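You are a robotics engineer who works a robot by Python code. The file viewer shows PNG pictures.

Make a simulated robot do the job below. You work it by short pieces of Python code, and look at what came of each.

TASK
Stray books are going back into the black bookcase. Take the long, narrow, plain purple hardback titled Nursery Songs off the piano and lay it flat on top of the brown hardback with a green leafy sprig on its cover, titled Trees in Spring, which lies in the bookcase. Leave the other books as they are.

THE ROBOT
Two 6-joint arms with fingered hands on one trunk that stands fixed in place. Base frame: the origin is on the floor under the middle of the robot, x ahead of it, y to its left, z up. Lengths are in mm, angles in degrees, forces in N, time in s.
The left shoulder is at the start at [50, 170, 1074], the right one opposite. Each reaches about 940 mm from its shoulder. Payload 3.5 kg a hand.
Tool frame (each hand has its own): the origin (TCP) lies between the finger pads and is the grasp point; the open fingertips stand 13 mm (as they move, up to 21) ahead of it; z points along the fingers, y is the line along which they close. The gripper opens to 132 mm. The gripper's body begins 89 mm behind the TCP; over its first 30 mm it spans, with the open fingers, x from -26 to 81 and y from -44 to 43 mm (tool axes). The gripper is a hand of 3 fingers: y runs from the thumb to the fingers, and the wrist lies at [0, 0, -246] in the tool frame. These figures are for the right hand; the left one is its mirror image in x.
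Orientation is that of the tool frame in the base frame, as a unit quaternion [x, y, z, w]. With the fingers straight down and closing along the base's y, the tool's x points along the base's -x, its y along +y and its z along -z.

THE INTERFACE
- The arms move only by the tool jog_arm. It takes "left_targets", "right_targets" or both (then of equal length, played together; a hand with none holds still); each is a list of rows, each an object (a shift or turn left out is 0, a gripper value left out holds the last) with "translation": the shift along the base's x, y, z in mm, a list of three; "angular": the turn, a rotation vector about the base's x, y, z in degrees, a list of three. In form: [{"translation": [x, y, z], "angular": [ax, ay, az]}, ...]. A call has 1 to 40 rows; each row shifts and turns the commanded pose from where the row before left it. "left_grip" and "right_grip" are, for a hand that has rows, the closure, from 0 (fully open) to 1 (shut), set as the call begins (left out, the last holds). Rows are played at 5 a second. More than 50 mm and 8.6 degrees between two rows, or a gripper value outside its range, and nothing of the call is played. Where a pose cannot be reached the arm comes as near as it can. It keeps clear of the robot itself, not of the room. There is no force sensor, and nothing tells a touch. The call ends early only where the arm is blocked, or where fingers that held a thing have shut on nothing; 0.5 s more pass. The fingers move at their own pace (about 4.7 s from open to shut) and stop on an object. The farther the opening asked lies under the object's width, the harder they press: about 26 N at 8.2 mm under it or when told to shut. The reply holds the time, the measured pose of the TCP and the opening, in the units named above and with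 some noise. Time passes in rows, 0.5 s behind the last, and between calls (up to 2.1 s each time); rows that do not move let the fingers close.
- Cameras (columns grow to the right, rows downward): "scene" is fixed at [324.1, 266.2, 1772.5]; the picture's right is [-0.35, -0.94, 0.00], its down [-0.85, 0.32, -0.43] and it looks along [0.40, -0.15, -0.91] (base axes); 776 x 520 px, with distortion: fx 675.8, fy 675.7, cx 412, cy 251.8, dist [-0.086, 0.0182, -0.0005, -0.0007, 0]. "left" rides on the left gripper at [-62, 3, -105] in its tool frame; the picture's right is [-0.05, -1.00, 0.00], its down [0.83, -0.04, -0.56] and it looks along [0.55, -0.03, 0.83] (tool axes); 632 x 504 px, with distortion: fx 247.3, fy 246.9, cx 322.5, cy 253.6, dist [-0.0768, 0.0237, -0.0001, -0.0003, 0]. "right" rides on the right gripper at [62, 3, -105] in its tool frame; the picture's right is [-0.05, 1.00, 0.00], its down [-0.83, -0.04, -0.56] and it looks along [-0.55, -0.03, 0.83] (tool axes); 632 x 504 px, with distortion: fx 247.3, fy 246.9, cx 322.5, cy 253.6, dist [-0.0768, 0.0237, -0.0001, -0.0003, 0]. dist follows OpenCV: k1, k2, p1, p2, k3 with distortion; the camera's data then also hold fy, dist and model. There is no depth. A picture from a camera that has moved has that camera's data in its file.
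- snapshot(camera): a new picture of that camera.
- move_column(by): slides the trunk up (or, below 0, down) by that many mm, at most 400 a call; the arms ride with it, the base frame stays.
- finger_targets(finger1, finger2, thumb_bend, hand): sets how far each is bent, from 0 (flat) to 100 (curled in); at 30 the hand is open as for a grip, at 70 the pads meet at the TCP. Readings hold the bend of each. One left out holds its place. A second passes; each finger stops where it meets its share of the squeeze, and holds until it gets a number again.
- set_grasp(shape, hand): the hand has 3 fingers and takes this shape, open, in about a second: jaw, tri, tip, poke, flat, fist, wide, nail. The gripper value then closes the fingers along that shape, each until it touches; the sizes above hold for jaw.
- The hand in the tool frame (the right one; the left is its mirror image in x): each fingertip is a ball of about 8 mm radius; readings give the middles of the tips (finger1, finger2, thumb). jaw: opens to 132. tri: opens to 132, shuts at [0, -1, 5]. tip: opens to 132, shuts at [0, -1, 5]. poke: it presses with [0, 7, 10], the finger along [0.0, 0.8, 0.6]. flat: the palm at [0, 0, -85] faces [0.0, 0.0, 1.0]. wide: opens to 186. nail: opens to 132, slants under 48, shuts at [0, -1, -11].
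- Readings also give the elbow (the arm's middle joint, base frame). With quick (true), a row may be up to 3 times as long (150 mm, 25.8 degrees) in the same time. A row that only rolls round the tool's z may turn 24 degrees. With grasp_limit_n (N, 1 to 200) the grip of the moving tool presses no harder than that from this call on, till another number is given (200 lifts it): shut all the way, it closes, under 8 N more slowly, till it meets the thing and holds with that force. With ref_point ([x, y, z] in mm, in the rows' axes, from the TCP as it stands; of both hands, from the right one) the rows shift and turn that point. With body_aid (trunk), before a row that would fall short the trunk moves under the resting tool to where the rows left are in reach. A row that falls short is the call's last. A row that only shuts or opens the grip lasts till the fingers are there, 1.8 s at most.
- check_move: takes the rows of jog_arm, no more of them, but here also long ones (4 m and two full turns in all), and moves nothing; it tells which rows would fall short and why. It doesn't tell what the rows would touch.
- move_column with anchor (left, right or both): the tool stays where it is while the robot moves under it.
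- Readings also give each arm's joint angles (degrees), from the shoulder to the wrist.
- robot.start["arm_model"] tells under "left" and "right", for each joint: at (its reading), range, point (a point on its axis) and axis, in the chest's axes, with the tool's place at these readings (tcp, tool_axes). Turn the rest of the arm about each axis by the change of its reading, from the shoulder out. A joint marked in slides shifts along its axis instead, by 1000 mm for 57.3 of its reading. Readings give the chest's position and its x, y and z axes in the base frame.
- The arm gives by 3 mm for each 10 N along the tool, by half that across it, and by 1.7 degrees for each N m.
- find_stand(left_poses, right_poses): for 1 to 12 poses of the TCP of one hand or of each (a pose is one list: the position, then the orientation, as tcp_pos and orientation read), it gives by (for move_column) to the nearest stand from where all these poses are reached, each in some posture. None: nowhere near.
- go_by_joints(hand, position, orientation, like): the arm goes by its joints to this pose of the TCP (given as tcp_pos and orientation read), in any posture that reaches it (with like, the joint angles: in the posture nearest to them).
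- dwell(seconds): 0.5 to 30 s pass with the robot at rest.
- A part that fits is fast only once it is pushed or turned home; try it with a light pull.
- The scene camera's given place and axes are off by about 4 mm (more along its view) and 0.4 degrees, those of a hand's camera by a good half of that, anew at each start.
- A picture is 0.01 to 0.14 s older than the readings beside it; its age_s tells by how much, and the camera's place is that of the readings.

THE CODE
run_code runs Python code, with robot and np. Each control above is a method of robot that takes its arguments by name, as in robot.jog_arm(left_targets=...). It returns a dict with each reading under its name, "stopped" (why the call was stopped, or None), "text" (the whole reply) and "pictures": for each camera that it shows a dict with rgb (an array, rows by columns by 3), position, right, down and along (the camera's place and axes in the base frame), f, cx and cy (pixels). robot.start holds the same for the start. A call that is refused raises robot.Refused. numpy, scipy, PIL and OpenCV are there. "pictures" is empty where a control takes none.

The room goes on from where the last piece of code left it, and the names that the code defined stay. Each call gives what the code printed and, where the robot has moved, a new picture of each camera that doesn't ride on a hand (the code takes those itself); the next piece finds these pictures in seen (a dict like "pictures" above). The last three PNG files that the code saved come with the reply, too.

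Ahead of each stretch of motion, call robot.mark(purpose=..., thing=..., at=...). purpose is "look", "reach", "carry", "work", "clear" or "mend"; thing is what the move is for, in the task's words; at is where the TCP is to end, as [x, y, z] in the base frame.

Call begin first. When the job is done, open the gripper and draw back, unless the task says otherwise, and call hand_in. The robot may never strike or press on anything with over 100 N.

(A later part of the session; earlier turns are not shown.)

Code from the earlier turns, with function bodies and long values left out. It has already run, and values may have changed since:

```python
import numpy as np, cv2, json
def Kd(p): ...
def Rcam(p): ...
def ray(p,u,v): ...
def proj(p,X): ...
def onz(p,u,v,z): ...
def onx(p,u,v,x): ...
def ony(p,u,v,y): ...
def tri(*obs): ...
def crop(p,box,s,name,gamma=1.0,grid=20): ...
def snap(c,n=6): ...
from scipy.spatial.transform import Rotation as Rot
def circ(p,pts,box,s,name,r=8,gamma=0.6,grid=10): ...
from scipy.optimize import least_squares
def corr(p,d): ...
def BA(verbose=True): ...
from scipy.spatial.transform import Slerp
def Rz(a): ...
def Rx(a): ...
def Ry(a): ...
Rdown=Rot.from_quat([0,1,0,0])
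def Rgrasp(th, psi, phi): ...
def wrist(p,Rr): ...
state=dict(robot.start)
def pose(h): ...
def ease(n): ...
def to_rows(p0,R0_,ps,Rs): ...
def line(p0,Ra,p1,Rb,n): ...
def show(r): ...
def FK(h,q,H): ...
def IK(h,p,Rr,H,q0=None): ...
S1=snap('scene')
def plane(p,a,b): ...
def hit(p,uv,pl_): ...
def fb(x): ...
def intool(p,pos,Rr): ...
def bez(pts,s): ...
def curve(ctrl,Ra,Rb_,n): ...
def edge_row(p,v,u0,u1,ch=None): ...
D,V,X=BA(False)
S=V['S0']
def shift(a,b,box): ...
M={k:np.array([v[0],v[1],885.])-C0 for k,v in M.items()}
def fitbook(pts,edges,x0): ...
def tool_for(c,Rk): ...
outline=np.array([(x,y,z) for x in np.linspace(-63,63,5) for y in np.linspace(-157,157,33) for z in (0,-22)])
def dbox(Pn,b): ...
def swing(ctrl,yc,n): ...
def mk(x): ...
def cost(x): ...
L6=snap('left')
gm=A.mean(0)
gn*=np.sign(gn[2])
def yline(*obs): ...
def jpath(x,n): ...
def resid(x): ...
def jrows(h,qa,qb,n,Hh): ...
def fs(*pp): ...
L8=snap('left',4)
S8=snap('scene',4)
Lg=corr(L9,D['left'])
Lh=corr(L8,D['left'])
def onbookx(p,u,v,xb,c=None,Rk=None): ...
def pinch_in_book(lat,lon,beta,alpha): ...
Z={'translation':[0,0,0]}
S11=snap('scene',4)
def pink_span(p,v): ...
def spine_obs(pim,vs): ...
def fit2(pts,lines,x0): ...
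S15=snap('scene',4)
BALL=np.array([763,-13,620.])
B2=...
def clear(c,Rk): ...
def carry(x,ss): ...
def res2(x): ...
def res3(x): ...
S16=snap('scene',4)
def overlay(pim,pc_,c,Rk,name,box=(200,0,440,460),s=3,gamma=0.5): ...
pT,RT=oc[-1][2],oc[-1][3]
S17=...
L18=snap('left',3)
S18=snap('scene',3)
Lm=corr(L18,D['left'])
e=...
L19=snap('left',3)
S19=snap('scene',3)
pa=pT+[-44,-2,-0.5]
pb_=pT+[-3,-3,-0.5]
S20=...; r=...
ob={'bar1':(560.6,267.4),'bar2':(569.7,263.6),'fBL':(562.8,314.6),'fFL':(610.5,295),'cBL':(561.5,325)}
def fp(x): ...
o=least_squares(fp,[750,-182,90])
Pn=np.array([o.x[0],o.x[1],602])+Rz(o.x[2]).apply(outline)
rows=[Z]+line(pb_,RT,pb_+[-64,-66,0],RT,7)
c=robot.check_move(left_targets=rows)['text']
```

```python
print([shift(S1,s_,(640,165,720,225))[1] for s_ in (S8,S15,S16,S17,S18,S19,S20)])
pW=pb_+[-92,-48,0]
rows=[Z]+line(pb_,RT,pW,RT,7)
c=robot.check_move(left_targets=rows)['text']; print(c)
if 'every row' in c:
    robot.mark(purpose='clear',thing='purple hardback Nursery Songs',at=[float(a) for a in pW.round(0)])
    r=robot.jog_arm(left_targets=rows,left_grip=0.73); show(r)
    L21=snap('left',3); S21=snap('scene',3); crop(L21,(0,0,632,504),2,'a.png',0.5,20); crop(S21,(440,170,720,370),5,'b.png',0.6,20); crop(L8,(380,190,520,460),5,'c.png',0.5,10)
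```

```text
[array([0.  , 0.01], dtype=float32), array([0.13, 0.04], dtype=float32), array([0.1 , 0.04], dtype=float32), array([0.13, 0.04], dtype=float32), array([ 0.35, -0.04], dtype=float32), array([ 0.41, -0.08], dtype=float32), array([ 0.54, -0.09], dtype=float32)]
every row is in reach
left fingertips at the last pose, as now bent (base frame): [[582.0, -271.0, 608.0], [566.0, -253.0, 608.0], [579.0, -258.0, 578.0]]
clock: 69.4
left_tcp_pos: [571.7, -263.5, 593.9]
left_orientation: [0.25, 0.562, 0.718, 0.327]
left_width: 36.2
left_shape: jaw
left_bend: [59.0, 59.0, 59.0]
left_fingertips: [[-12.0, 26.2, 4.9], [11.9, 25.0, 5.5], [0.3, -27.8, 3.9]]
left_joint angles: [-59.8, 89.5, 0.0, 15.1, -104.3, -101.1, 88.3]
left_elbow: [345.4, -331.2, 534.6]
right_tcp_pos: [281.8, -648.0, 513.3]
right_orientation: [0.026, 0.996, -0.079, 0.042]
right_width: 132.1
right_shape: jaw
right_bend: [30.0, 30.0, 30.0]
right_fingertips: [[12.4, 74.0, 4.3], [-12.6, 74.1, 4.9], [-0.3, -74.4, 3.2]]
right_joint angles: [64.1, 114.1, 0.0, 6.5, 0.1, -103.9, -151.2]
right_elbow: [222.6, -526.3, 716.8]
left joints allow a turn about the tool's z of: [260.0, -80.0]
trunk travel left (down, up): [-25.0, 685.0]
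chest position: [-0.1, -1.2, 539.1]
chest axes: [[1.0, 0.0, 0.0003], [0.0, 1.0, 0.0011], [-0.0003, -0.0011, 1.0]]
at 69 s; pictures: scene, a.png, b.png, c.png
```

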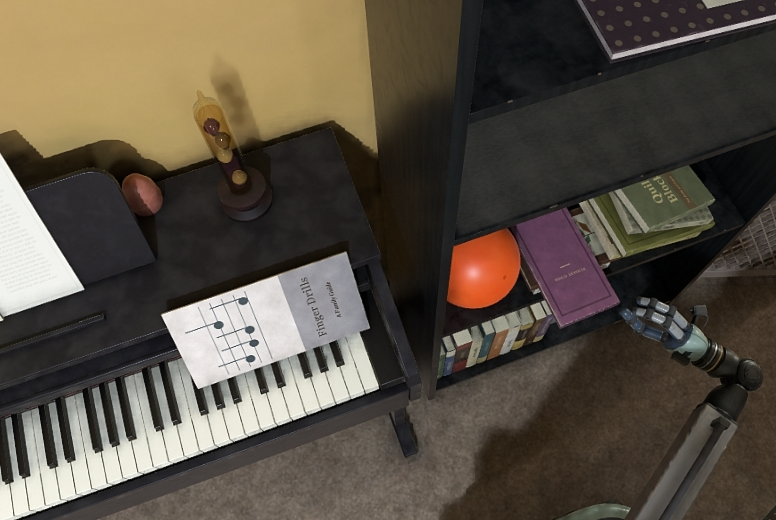

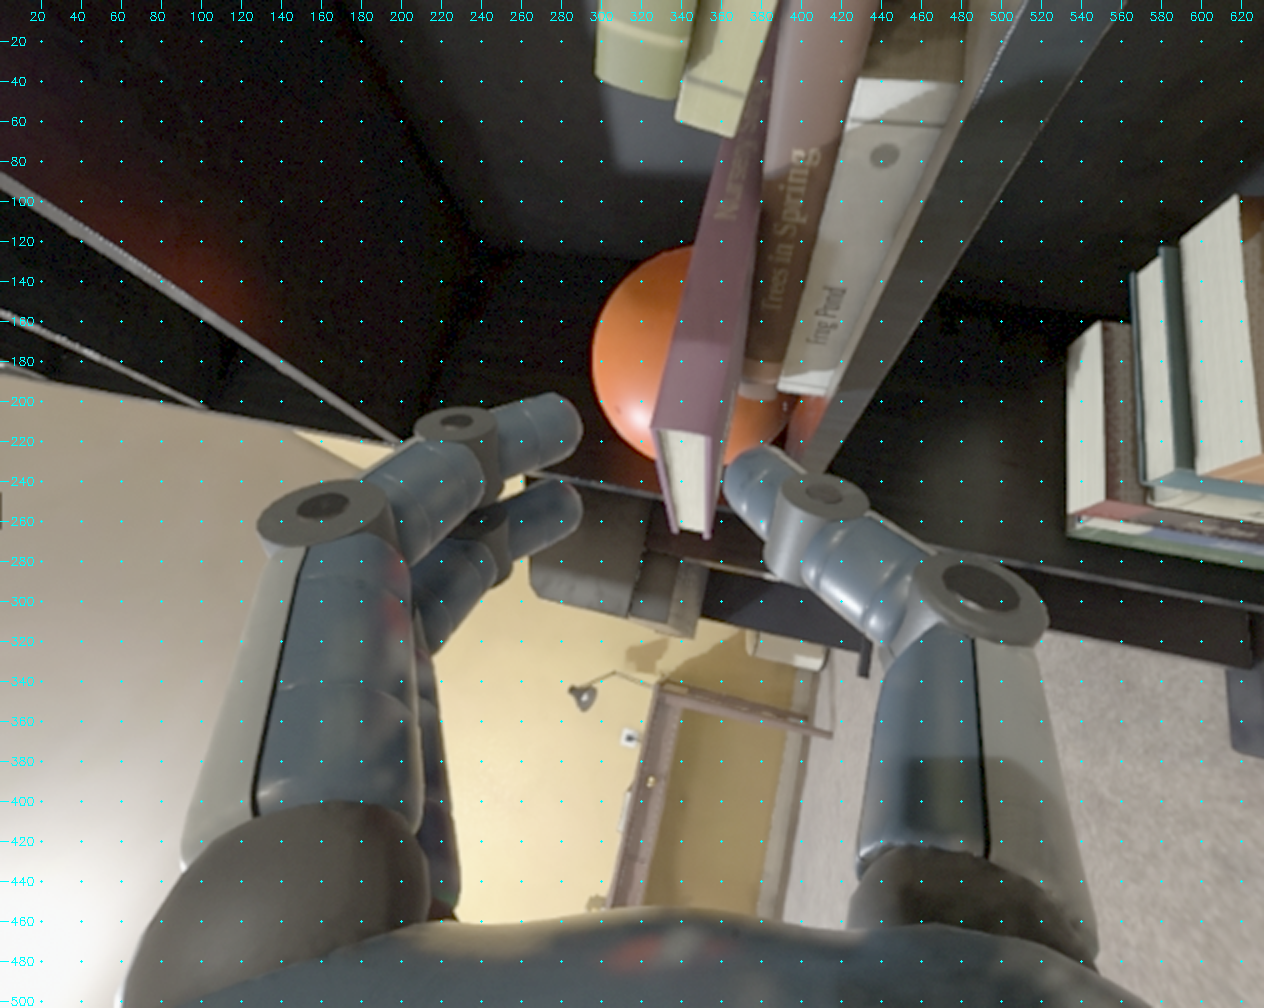

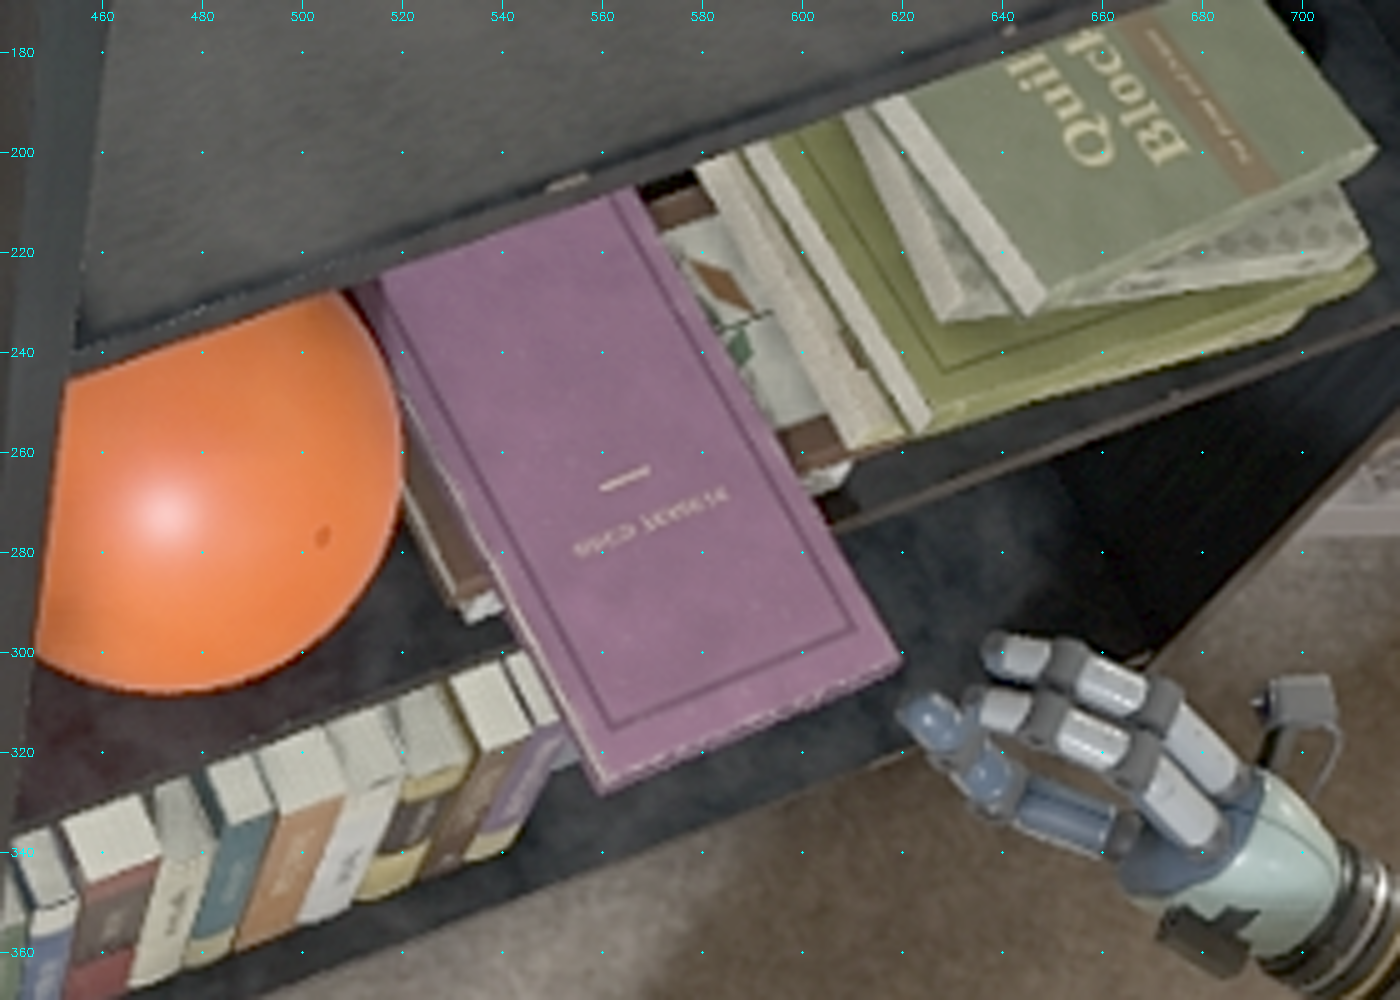

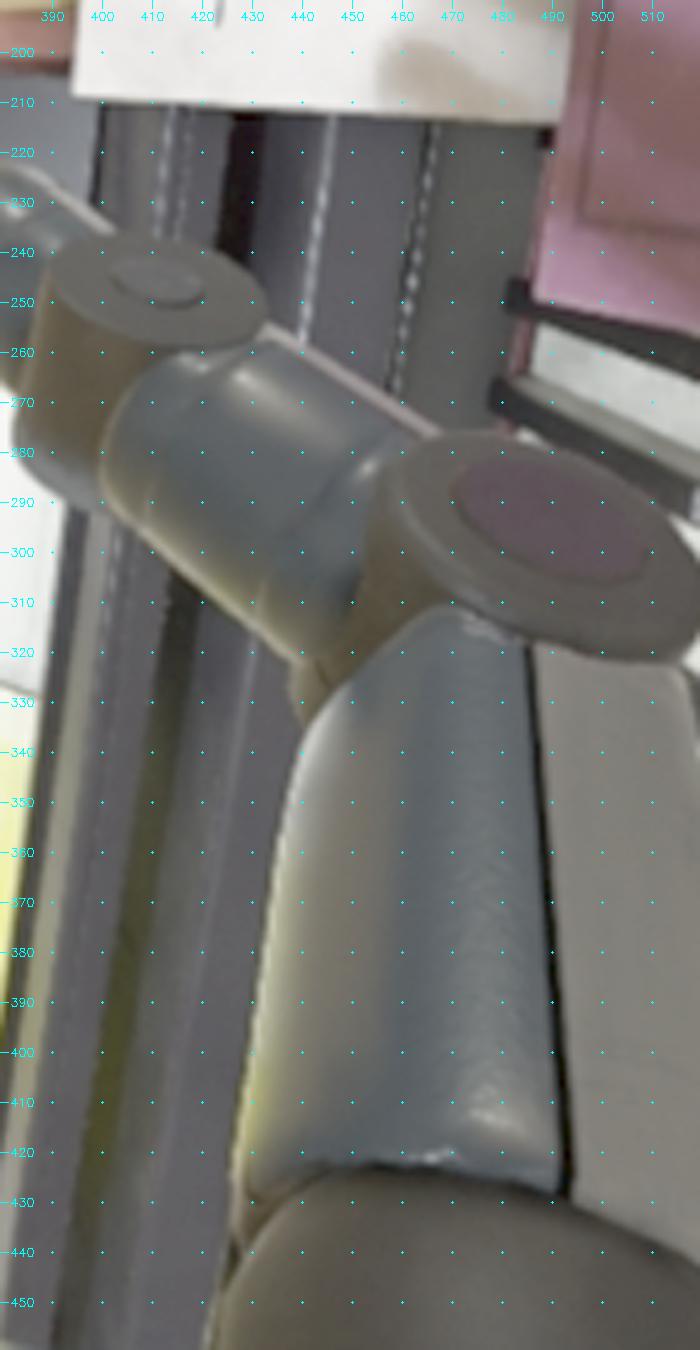

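```python
print('A top edge',yline((S,146,334),(S,0,383),(Lh,412.5,222)))
print('B ledge',yline((S,160,355),(S,122,367.5),(Lh,444.5,222)))
print('C',onx(Lh,465,222,712),'front pts',onx(Lg,283,290,730),onx(Lg,290,290,730))
print('booklet still?',shift(S11,S21,(200,285,270,350)))
for n,a,b in [('cornerBL',(160,314),(394,208.5)),('n2',(218,324),(431,156)),('n1',(242.3,300.2),(416,122))]: print(n,tri((S,*a),(Lh,*b)))
crop(S21,(140,240,390,400),6,'a.png',0.6,20)
crop(L6,(130,110,330,330),6,'b.png',0.5,20)
```

```text
A top edge (array([729.7, 860. ]), array([-0.5,  0.5, -0. ]))
B ledge (array([706.5, 824. ]), array([-0.4,  0.4, -0. ]))
C [712.         504.25948572 796.6283529 ] front pts [730.         632.03538913 854.85445477] [730.         630.63499346 843.27039992]
booklet still? (1.0, array([0.02, 0.03], dtype=float32))
cornerBL (array([739.6, 493. , 886.2]), [0.2, 0.2])
n2 (array([711.7, 424.8, 849.5]), [0.8, 0.8])
n1 (array([725.6, 379.5, 870.2]), [0.9, 0.9])
at 69 s; pictures: a.png, b.png
```

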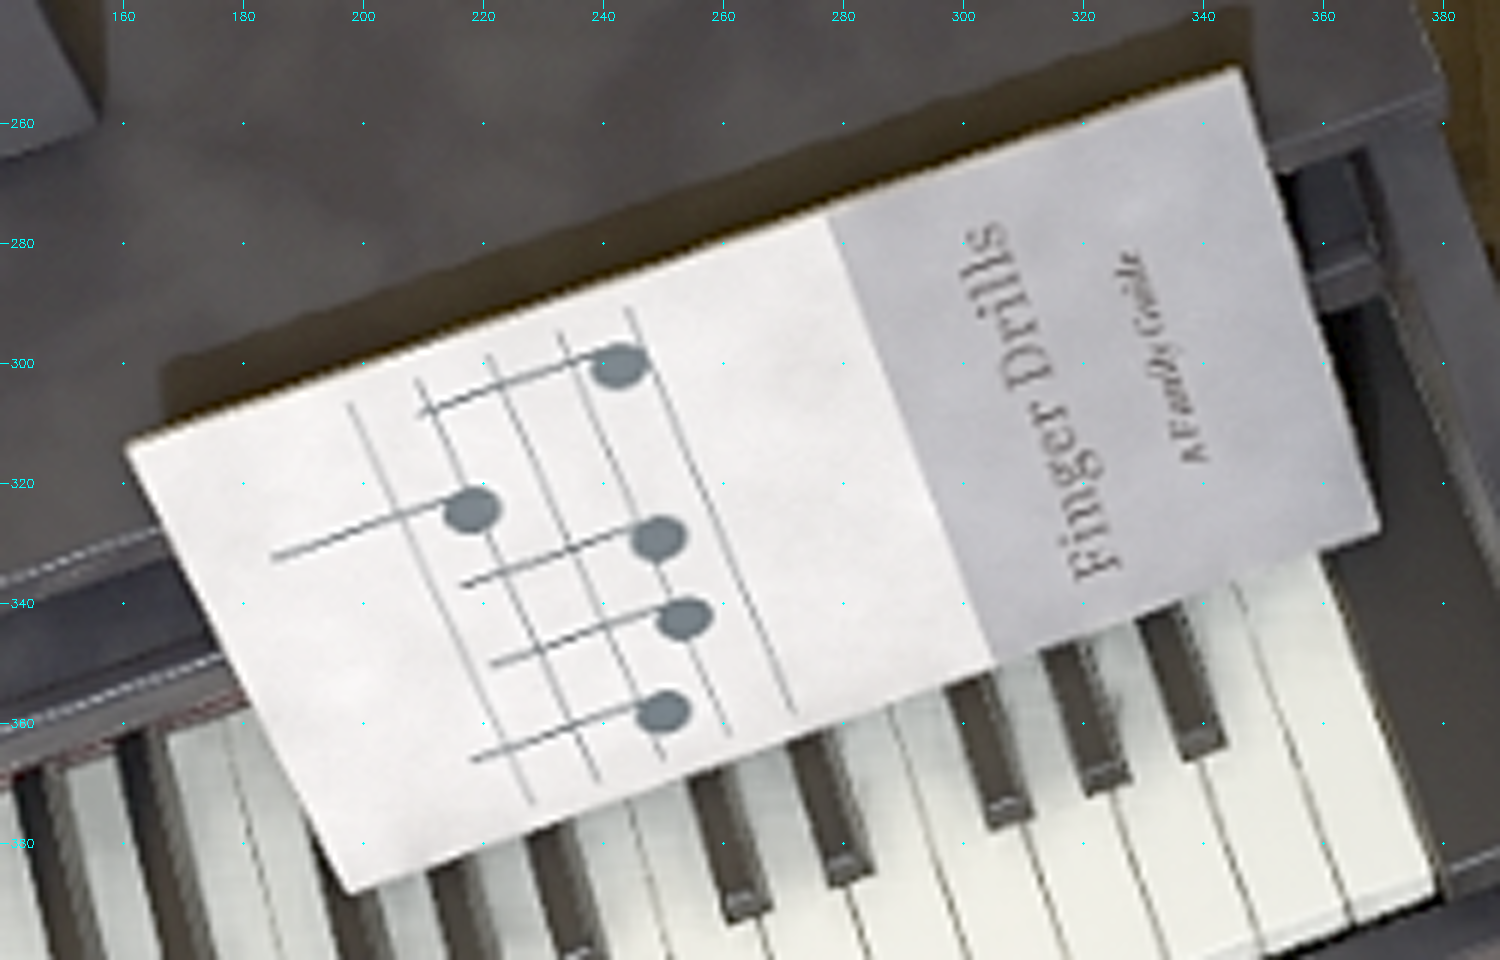

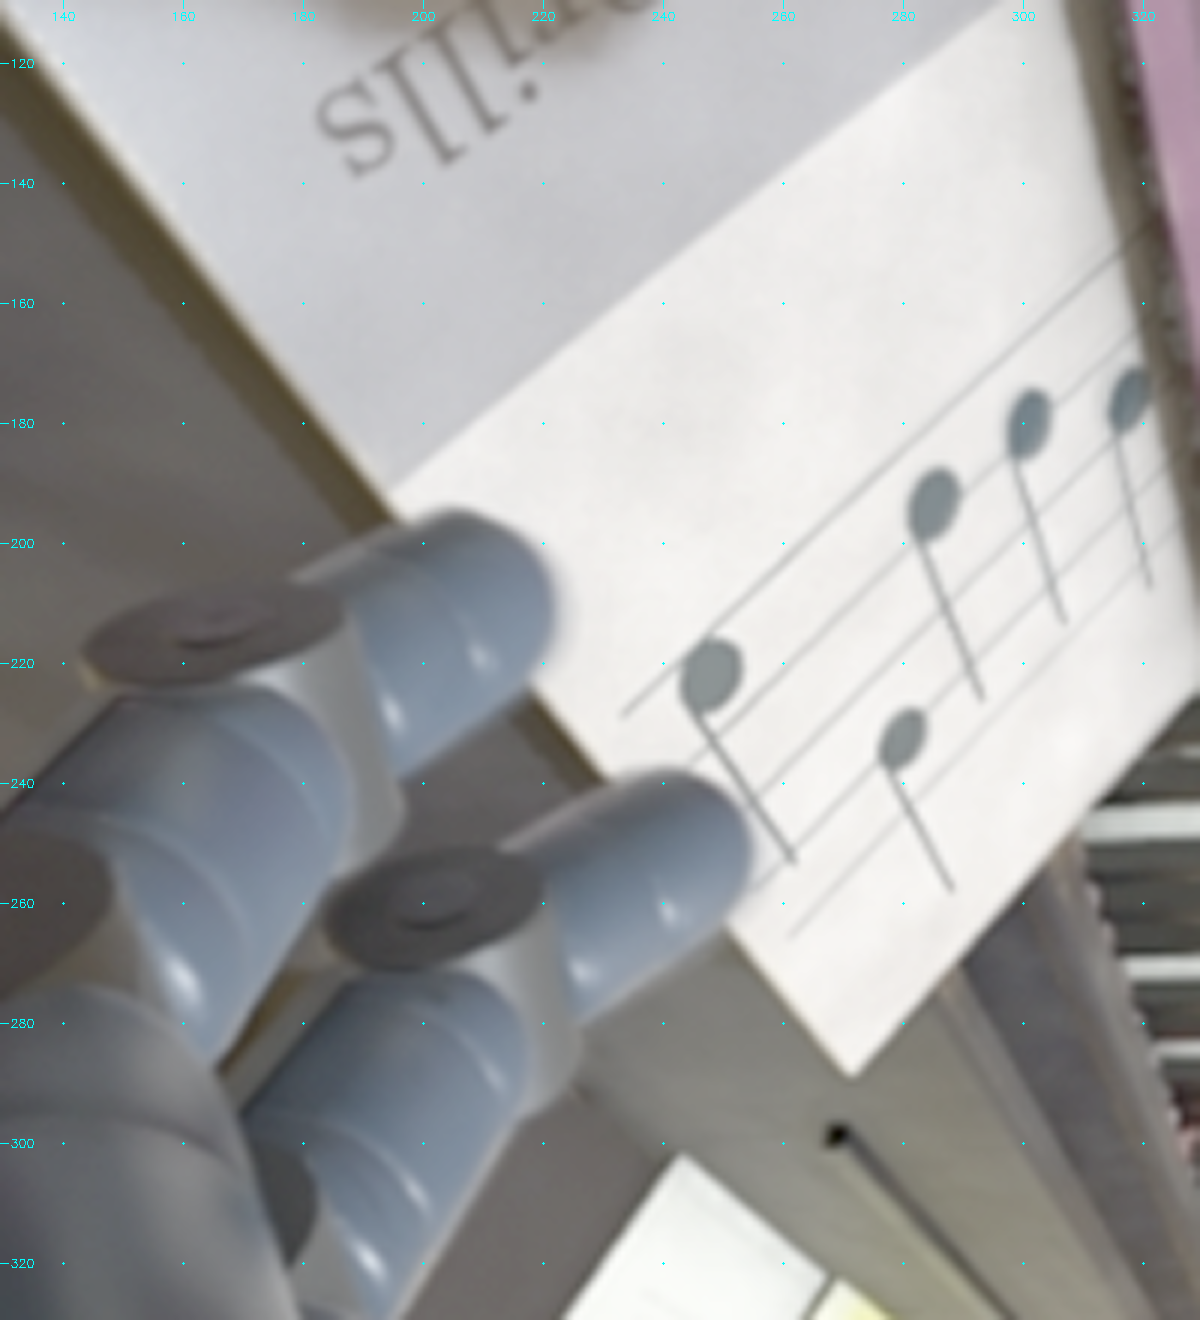

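```python
PV=np.array([729.3,354,860.5]); RB=Ry(-12)*Rz(-90)*Rdown
def tcp_press(th,s,h):
    t=np.radians(th); f=PV+s*np.array([np.cos(t),0,np.sin(t)])+h*np.array([-np.sin(t),0,np.cos(t)]); return f-RB.apply([0,74.6,4.5])
pHov=tcp_press(54.3,22,13.3+18)
robot.mark(purpose='mend',thing='grey booklet Finger Drills, knocked off the piano top',at=[float(a) for a in tcp_press(54.3,20,13.3).round(0)])
r=robot.move_column(by=400); show(r)
H3=state['chest position'][2]; pl,Rl=pose('left'); q=np.array(state['left_joint angles'])
n=26; ss=ease(n); sl=Slerp([0,1],Rot.concatenate([Rl,RB]))
ctrl=[pl,(545,-20,990),(505,330,945),pHov]; ps=[bez(ctrl,s) for s in ss]; Rs=[sl(min(1.,s)) for s in ss]
ho=np.array([(0,-84,4),(0,-75,13),(12,83,4),(-12,83,4),(12,75,13),(-12,75,13),(-81,20,-89),(-81,-20,-89),(-81,0,-119),(0,0,-246)])
for p,Rr in zip(ps,Rs):
    q=IK('left',p,Rr,H3,q); Pn=p+Rr.apply(ho); print(p.round(0),q.round(0),[round(dbox(Pn,B2[k])) for k in ('side','shelf','keys')],round(((Pn-gm)@gn).min()))
rows=to_rows(pl,Rl,ps,Rs); print(max(np.linalg.norm(r['translation']) for r in rows),max(np.linalg.norm(r['angular']) for r in rows))
pFlat=tcp_press(0,16.5,11.5)
print(robot.check_move(left_targets=rows+line(pHov,RB,pFlat,RB,2)+line(pFlat,RB,pFlat+[74,0,0],RB,3))['text'],IK('left',pFlat+[74,0,0],RB,H3,q).round(1))
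```

```text
clock: 74.7
left_tcp_pos: [574.7, -264.5, 992.2]
left_orientation: [0.25, 0.562, 0.718, 0.327]
left_width: 36.2
left_shape: jaw
left_bend: [59.0, 59.0, 59.0]
left_fingertips: [[-12.0, 26.2, 4.9], [11.9, 25.0, 5.5], [0.3, -27.8, 3.9]]
left_joint angles: [-59.8, 89.4, 0.0, 15.1, -104.2, -101.1, 88.4]
left_elbow: [343.7, -335.7, 932.7]
right_tcp_pos: [282.6, -648.1, 913.3]
right_orientation: [0.026, 0.996, -0.079, 0.042]
right_width: 132.1
right_shape: jaw
right_bend: [30.0, 30.0, 30.0]
right_fingertips: [[12.4, 74.0, 4.3], [-12.6, 74.1, 4.9], [-0.3, -74.4, 3.2]]
right_joint angles: [64.0, 113.9, 0.0, 6.5, 0.1, -103.7, -151.2]
right_elbow: [224.9, -523.4, 1116.9]
trunk travel left (down, up): [-425.0, 285.0]
chest position: [0.2, -1.6, 939.9]
chest axes: [[1.0, 0.0, 0.0003], [0.0, 1.0, 0.0011], [-0.0003, -0.0011, 1.0]]
[ 574. -260.  992.] [ -60.   89.   -0.   15. -104. -101.   88.] [330, 75, 435] 136
[ 573. -248.  992.] [ -59.   90.    0.   14. -102. -100.   88.] [320, 78, 424] 139
[ 570. -226.  992.] [ -59.   91.   -0.   13. -100.  -98.   87.] [302, 84, 405] 143
[ 566. -196.  991.] [-58.  92.   0.  11. -96. -96.  85.] [277, 92, 377] 148
[ 562. -160.  989.] [-57.  94.  -0.   9. -92. -93.  82.] [249, 101, 345] 154
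[ 559. -123.  987.] [-55.  96.  -0.   7. -88. -90.  79.] [217, 110, 313] 160
[555. -87. 984.] [-52.  98.   0.   5. -83. -87.  76.] [183, 119, 281] 165
[552. -50. 981.] [-50. 101.  -0.   3. -78. -84.  71.] [151, 128, 250] 169
[549. -13. 978.] [-46. 103.  -0.   1. -73. -81.  66.] [123, 123, 219] 174
[547.  23. 974.] [-42. 106.   0.  -1. -66. -78.  60.] [101, 117, 191] 178
[546.  59. 970.] [-36. 109.   0.  -2. -59. -76.  53.] [83, 109, 166] 181
[545.  94. 965.] [-30. 111.  -0.  -3. -51. -74.  45.] [76, 102, 146] 184
[546. 127. 960.] [-24. 114.   0.  -3. -43. -73.  37.] [75, 103, 131] 185
[547. 160. 955.] [-17. 116.   0.  -3. -34. -73.  28.] [86, 113, 123] 179
[550. 190. 949.] [-10. 117.  -0.  -3. -26. -74.  20.] [104, 130, 120] 168
[554. 219. 943.] [ -3. 117.   0.  -2. -19. -75.  12.] [125, 149, 117] 157
[559. 246. 937.] [  3. 117.   0.  -1. -12. -77.   5.] [143, 159, 114] 144
[566. 270. 930.] [  8. 116.  -0.   0.  -7. -80.  -1.] [145, 164, 111] 130
[574. 292. 923.] [ 12. 115.   0.   2.  -3. -82.  -5.] [150, 171, 106] 114
[584. 311. 916.] [ 15. 114.  -0.   3.  -1. -85.  -9.] [156, 178, 101] 98
[596. 327. 909.] [ 17. 112.   0.   5.   1. -88. -12.] [161, 184, 96] 80
[609. 340. 901.] [ 18. 111.   0.   7.   3. -91. -15.] [166, 189, 92] 61
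[623. 348. 895.] [ 19. 110.   0.   8.   3. -93. -16.] [170, 192, 89] 43
[634. 352. 890.] [ 19. 109.   0.   9.   4. -95. -17.] [171, 194, 87] 29
[640. 354. 887.] [ 19. 108.   0.  10.   4. -96. -18.] [172, 195, 86] 21
[643. 354. 886.] [ 19. 108.  -0.  10.   4. -97. -18.] [172, 195, 85] 18
37.09991062038918 4.509869769179188
left hand would fall short: row 10, 11, 12, 13, 14, 15, 16, 17, 18, 19 (row 10: joint 3 at its end (1 is at the shoulder); short by 21.0 mm and 2.0 degrees; another posture of the arm reaches the last pose; with body_aid the robot looks for a place from which the rows are in reach)
left fingertips at the last pose, as now bent (base frame): [[771.0, 343.0, 862.0], [771.0, 367.0, 862.0], [719.0, 355.0, 852.0]] [ 15.9 103.5   0.   15.5   3.3 -92.  -15.5]
at 75 s; pictures: scene
```

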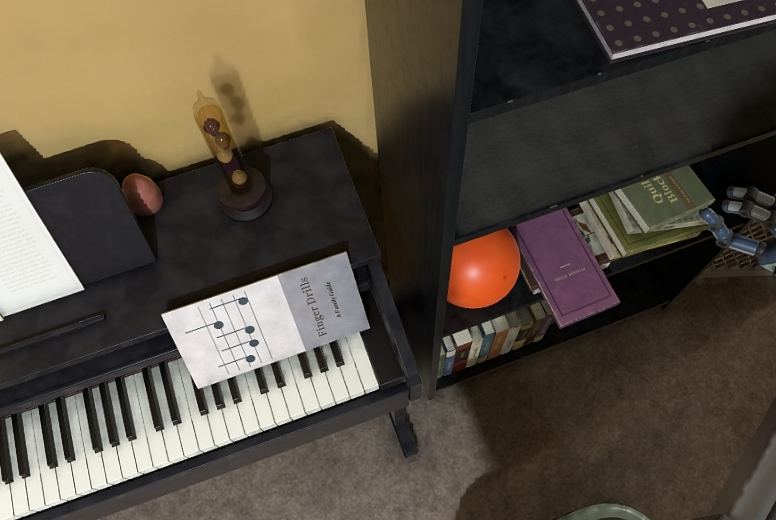

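```python
ctrl=[pl,(570,-20,1000),(560,330,965),pHov]; ps=[bez(ctrl,s) for s in ss]; Rs=[sl(1-(1-min(1.,s))**1.8) for s in ss]
q=np.array(state['left_joint angles']); out=[]
for p,Rr in zip(ps,Rs):
    q=IK('left',p,Rr,H3,q); Pn=p+Rr.apply(ho); out.append([q[3],q[5],dbox(Pn,B2['side']),dbox(Pn,B2['shelf']),((Pn-gm)@gn).min()])
out=np.array(out); print(out.min(0).round(1))
rows=to_rows(pl,Rl,ps,Rs); print(max(np.linalg.norm(r['translation']) for r in rows),max(np.linalg.norm(r['angular']) for r in rows))
c=robot.check_move(left_targets=rows)['text']; print(c)
if 'every row' in c and out[:,2:4].min()>25:
    r=robot.jog_arm(left_targets=rows,left_grip=0.0,grasp_limit_n=200); show(r)
    L22=snap('left',3); crop(L22,(0,0,632,504),2,'a.png',0.7,20)
```

```text
[   1.6 -100.6   31.3   68.    18.1]
36.894131926175184 7.370864636863163
every row is in reach
left fingertips at the last pose, as now bent (base frame): [[668.0, 343.0, 887.0], [668.0, 367.0, 887.0], [616.0, 355.0, 877.0]]
clock: 80.2
left_tcp_pos: [641.3, 356.9, 885.7]
left_orientation: [0.703, 0.704, 0.072, 0.075]
left_width: 131.0
left_shape: jaw
left_bend: [30.0, 30.0, 31.0]
left_fingertips: [[-12.0, 74.7, 5.2], [11.9, 73.7, 5.1], [0.2, -74.9, 4.1]]
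left_joint angles: [19.1, 108.1, 0.0, 10.4, 4.1, -96.8, -18.1]
left_elbow: [499.9, 325.1, 1096.4]
right_tcp_pos: [285.1, -647.9, 915.1]
right_orientation: [0.024, 0.996, -0.078, 0.042]
right_width: 132.1
right_shape: jaw
right_bend: [30.0, 30.0, 30.0]
right_fingertips: [[12.4, 74.0, 4.3], [-12.6, 74.1, 4.9], [-0.3, -74.4, 3.2]]
right_joint angles: [64.0, 114.0, 0.0, 6.5, 0.1, -103.8, -151.2]
right_elbow: [225.7, -525.6, 1116.3]
left joints allow a turn about the tool's z of: [150.0, -190.0]
trunk travel left (down, up): [-425.0, 285.0]
chest position: [0.9, 0.6, 940.7]
chest axes: [[1.0, 0.0, 0.0001], [0.0, 1.0, 0.0003], [-0.0001, -0.0003, 1.0]]
at 80 s; pictures: scene, a.png
```

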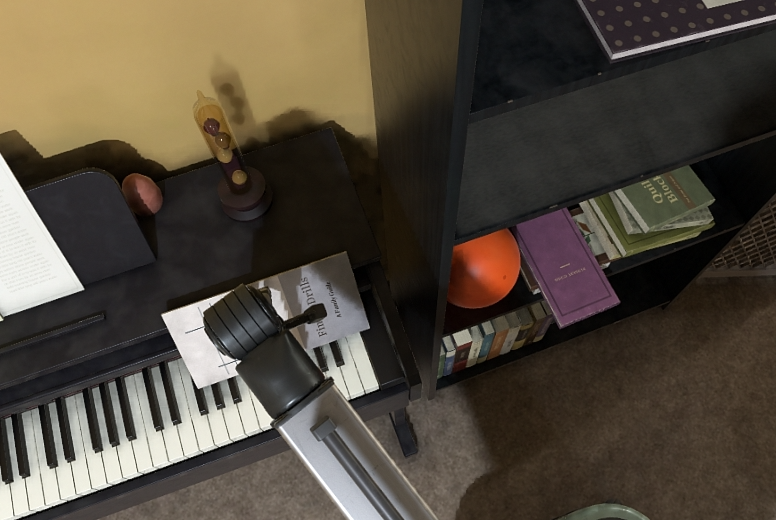

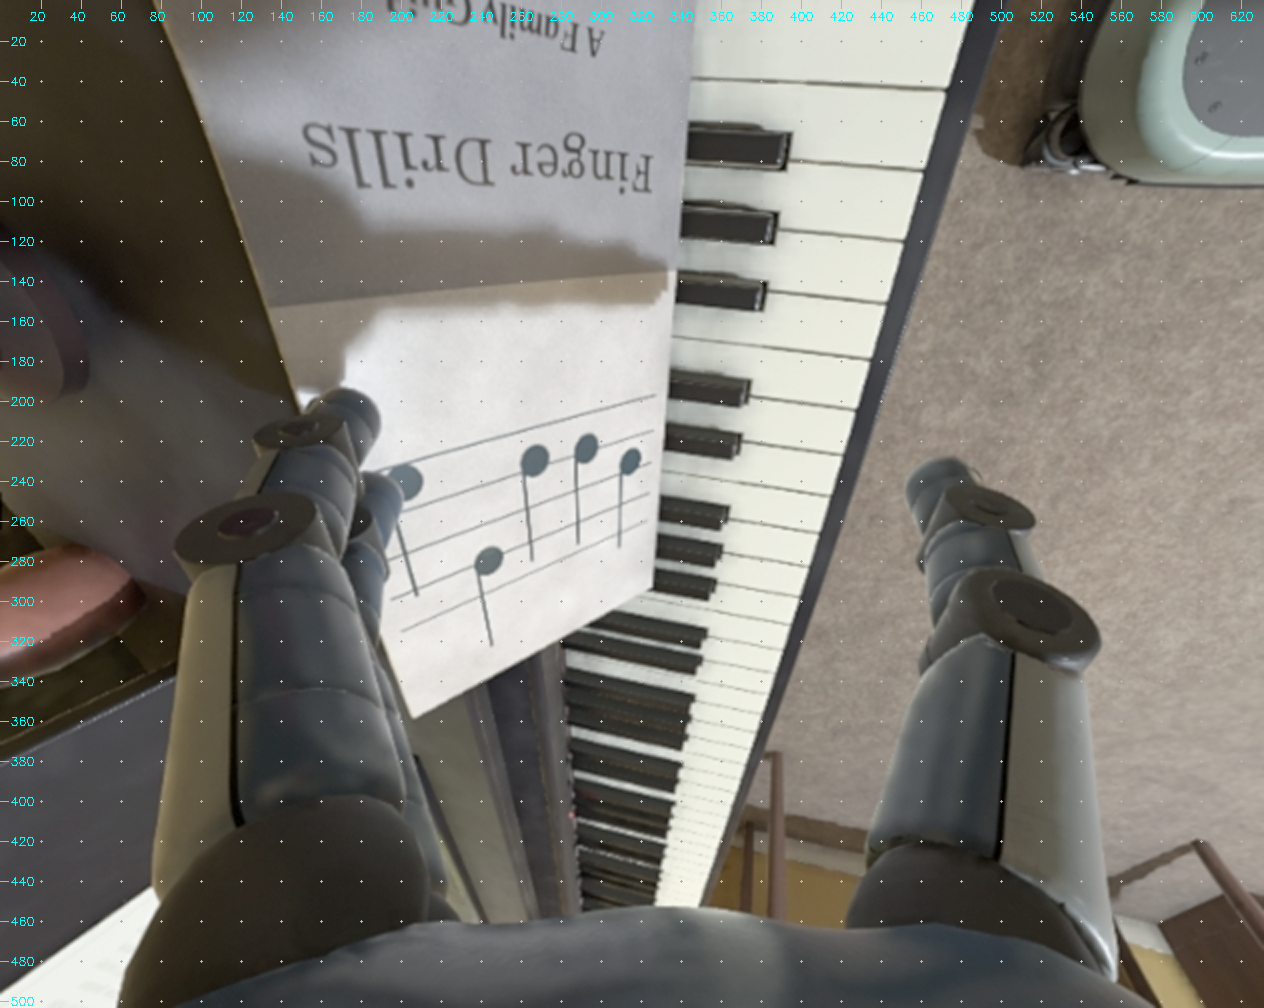

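```python
Ln=corr(L22,D['left']); pl,Rl=pose('left')
a=tri((S,276.5,274.5),(Ln,133.5,152.5)); b=tri((S,160,314),(Ln,206.5,358.5)); print(a,b,tri((S,305,350.5),(Ln,337,134)))
ps=[tcp_press(54.3,21.5,28),tcp_press(54.3,21,21),tcp_press(54.3,20.5,15.5),tcp_press(53,20,13.3)]
for th in np.linspace(48,0,10): ps.append(tcp_press(th,16.5+3.5*th/54,13.3))
ps.append(tcp_press(0,16.5,12))
rows=to_rows(pl,Rl,ps,[RB]*len(ps))
if abs(a[0][0]-739.3)<2.5 and abs(a[0][2]-886)<4:
    r=robot.jog_arm(left_targets=rows); show(r)
    L23=snap('left',3); S23=snap('scene',3); crop(L23,(0,0,632,504),2,'a.png',0.7,20)
```

```text
(array([739.9, 322.7, 885.3]), [0.4, 0.4]) (array([739. , 493.3, 886.5]), [0.5, 0.5]) (array([655.7, 322.8, 772.5]), [0.3, 0.3])
clock: 83.4
left_tcp_pos: [672.0, 354.2, 863.9]
left_orientation: [0.703, 0.703, 0.075, 0.078]
left_width: 130.8
left_shape: jaw
left_bend: [30.0, 30.0, 31.0]
left_fingertips: [[-12.0, 74.7, 5.2], [11.9, 73.7, 5.1], [0.2, -74.9, 4.1]]
left_joint angles: [17.9, 105.4, 0.0, 11.5, 3.9, -93.7, -17.2]
left_elbow: [527.7, 323.8, 1078.0]
right_tcp_pos: [285.0, -648.0, 915.1]
right_orientation: [0.024, 0.996, -0.078, 0.042]
right_width: 132.1
right_shape: jaw
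right_bend: [30.0, 30.0, 30.0]
right_fingertips: [[12.4, 74.0, 4.3], [-12.6, 74.1, 4.9], [-0.3, -74.4, 3.2]]
right_joint angles: [64.0, 114.0, 0.0, 6.5, 0.1, -103.8, -151.2]
right_elbow: [225.7, -525.6, 1116.3]
left joints allow a turn about the tool's z of: [150.0, -190.0]
trunk travel left (down, up): [-425.0, 285.0]
chest position: [0.8, 0.5, 940.7]
chest axes: [[1.0, 0.0, 0.0003], [0.0, 1.0, 0.0004], [-0.0003, -0.0004, 1.0]]
at 83 s; pictures: scene, a.png
```

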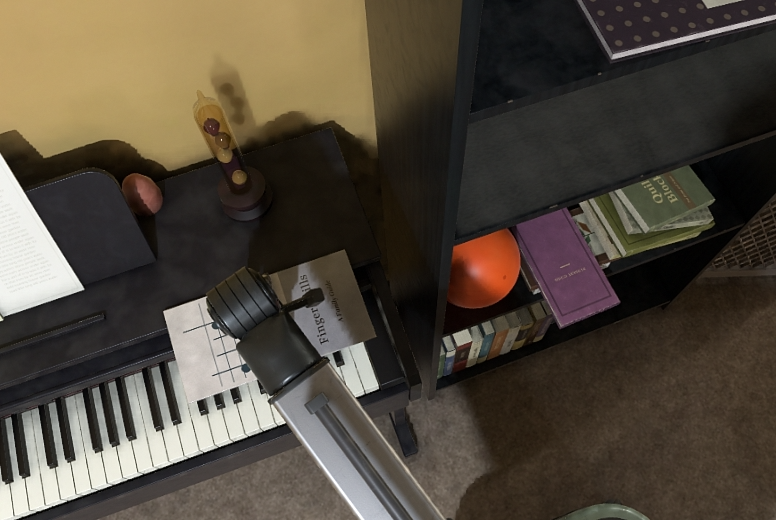

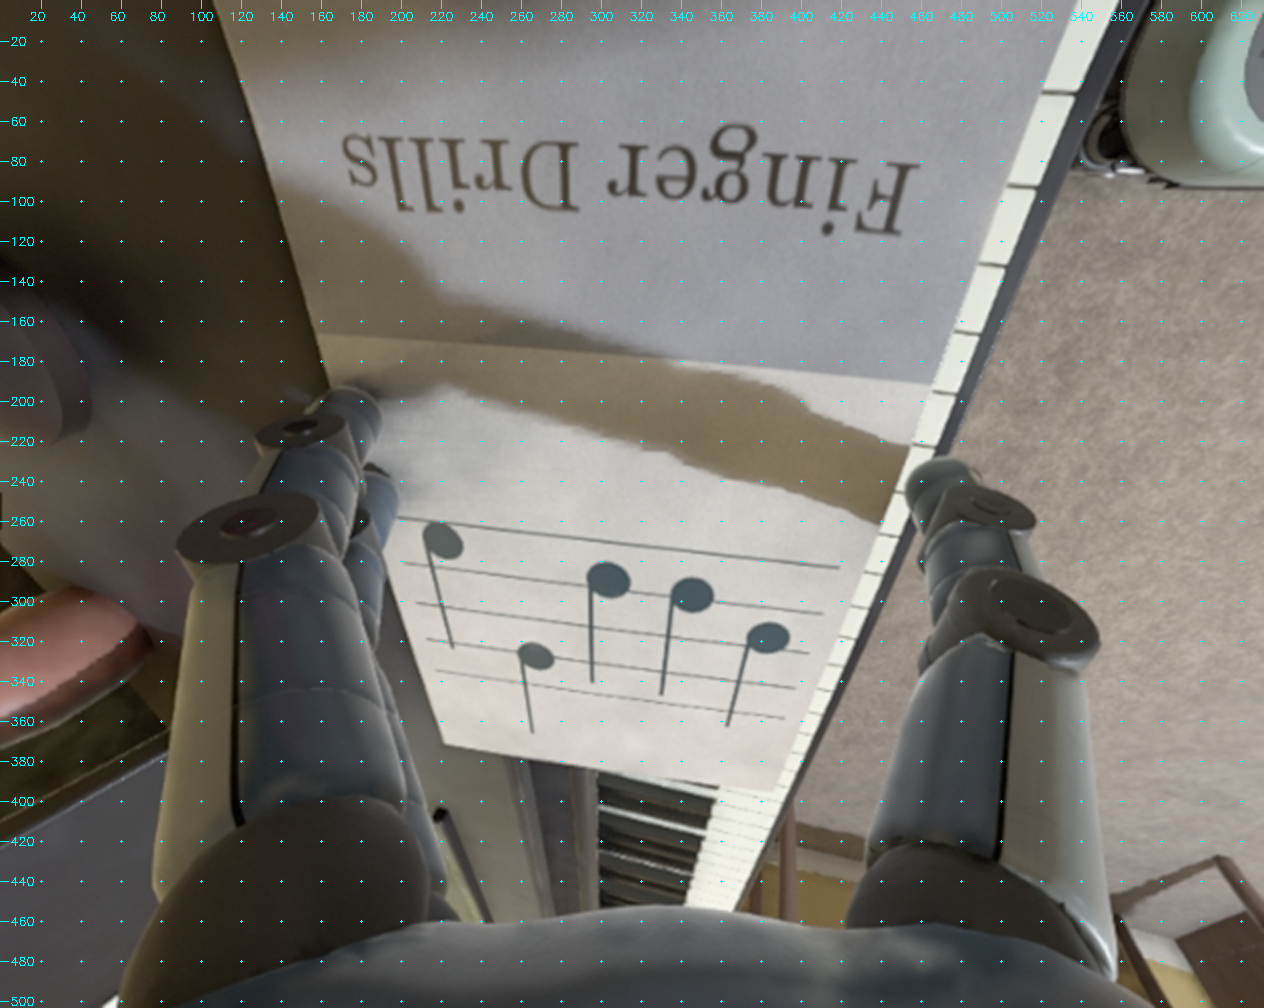

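```python
Lo=corr(L23,D['left']); pl,Rl=pose('left')
crop(S23,(150,235,390,415),6,'a.png',0.7,20)
print('BL',tri((S,163,310.7),(Lo,221,371)),'FL',tri((S,187.5,402.5),(Lo,386,395)))
print(onz(Lo,160,166,866.3),onz(Lo,465,191,866.3),onz(Lo,465,191,862))
print((pl+Rl.apply(state['left_fingertips'])).round(1),(pl+Rl.apply([0,-70.7,-17.4])).round(1))
```

```text
BL (array([751. , 492.2, 869.6]), [0.1, 0.1]) FL (array([613.3, 492.2, 856. ]), [0.2, 0.2])
[752.12554121 323.94699399 866.3       ] [617.38180483 319.61358261 866.3       ] [615.84525506 320.82744953 862.        ]
[[746.1 342.2 874.9]
 [745.1 366.1 874.7]
 [599.7 354.3 843.8]] [599.2 354.2 865.7]
at 83 s; pictures: a.png
```

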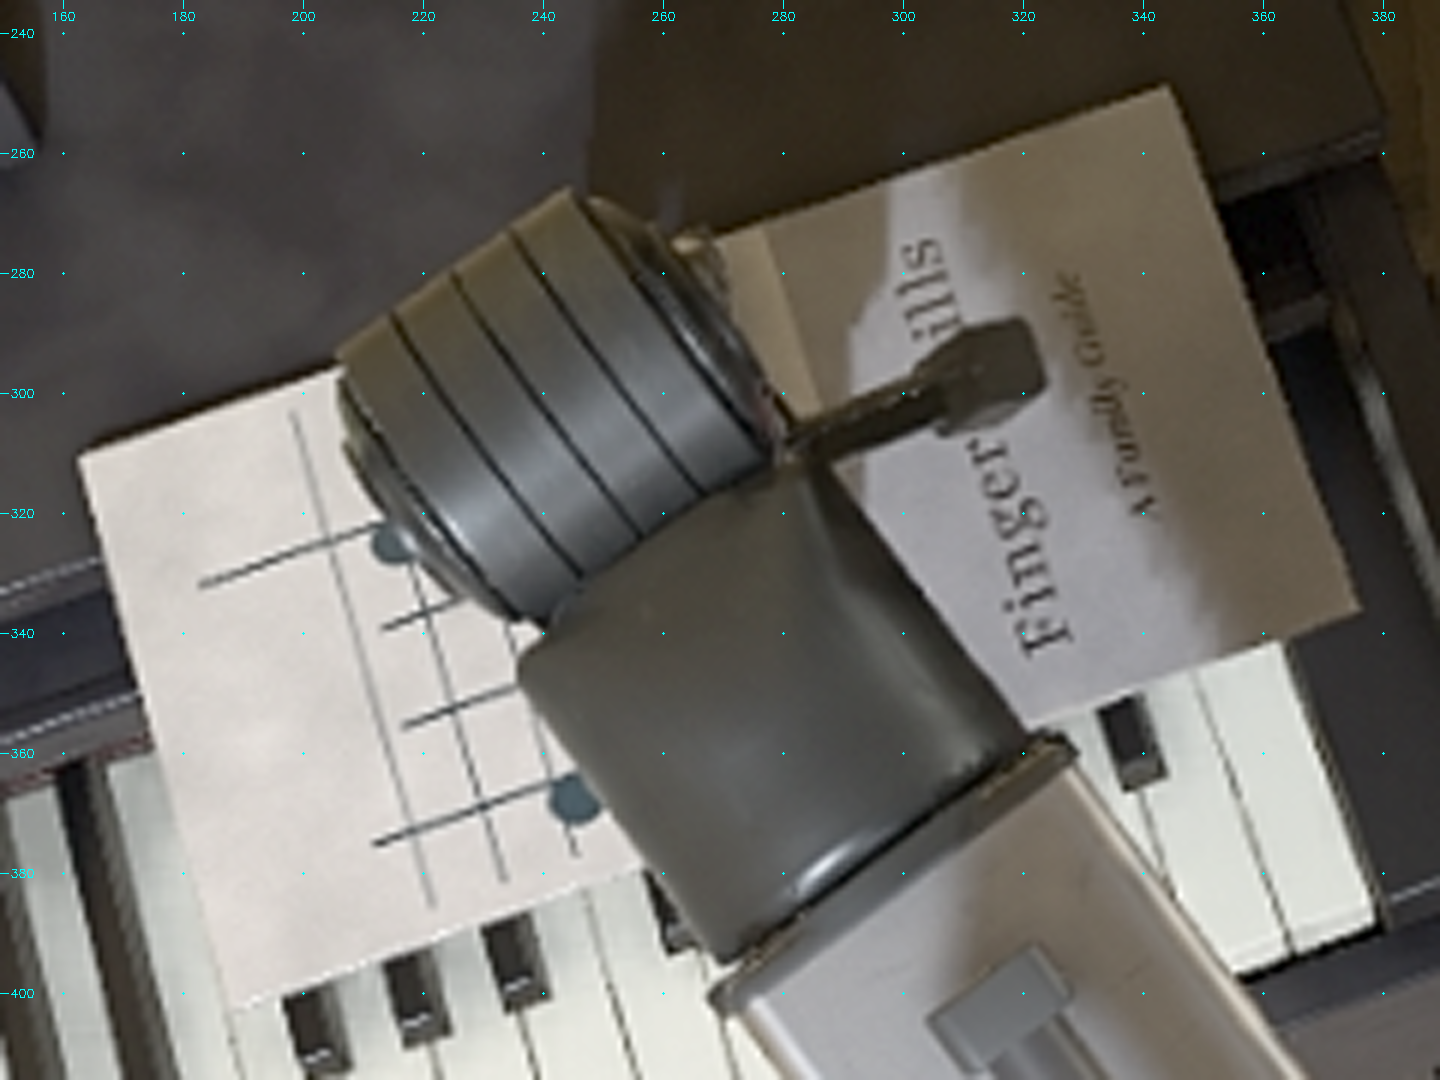

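```python
robot.mark(purpose='mend',thing='grey booklet Finger Drills, back onto the piano top',at=[743,354,863])
r=robot.finger_targets(thumb_bend=33.5,hand='left'); print(r['left_fingertips'],r['left_bend'])
L24=snap('left',2); e=[edge_row(p,60,118,140) for p in (L23,L24)]+[edge_row(p,60,500,524) for p in (L23,L24)]; print(e)
if abs(e[0]-e[1])<12:
    rows=curve([(0,0,0),(12,0,-1.3),(70,0,-1.3)],RB,RB,12)
    r=robot.jog_arm(left_targets=rows)
show(r)
L25=snap('left',3); S25=snap('scene',3); crop(L25,(0,0,632,504),2,'a.png',0.7,20); crop(S25,(130,180,390,380),5,'b.png',0.7,20)
```

```text
[[-12.0, 74.7, 5.2], [11.9, 73.7, 5.1], [0.1, -69.5, 4.3]] [30.0, 30.0, 33.0]
[126.18500715788828, 126.62727144874953, 514.2864660518902, 514.7864693260652]
clock: 87.2
left_tcp_pos: [741.7, 352.2, 862.1]
left_orientation: [0.702, 0.704, 0.076, 0.076]
left_width: 129.3
left_shape: fingers
left_bend: [30.0, 30.0, 33.0]
left_fingertips: [[-12.0, 74.7, 5.2], [11.9, 73.7, 5.1], [0.1, -69.5, 4.3]]
left_joint angles: [16.0, 103.7, 0.0, 15.2, 3.4, -91.9, -15.4]
left_elbow: [594.5, 325.3, 1078.7]
right_tcp_pos: [284.9, -648.0, 915.1]
right_orientation: [0.024, 0.996, -0.078, 0.042]
right_width: 132.1
right_shape: jaw
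right_bend: [30.0, 30.0, 30.0]
right_fingertips: [[12.4, 74.0, 4.3], [-12.6, 74.1, 4.9], [-0.3, -74.4, 3.2]]
right_joint angles: [64.0, 114.0, 0.0, 6.5, 0.1, -103.8, -151.2]
right_elbow: [225.7, -525.6, 1116.3]
left joints allow a turn about the tool's z of: [150.0, -180.0]
trunk travel left (down, up): [-425.0, 285.0]
chest position: [0.6, 0.5, 940.7]
chest axes: [[1.0, 0.0, 0.0004], [0.0, 1.0, 0.0004], [-0.0004, -0.0004, 1.0]]
at 87 s; pictures: scene, a.png, b.png
```

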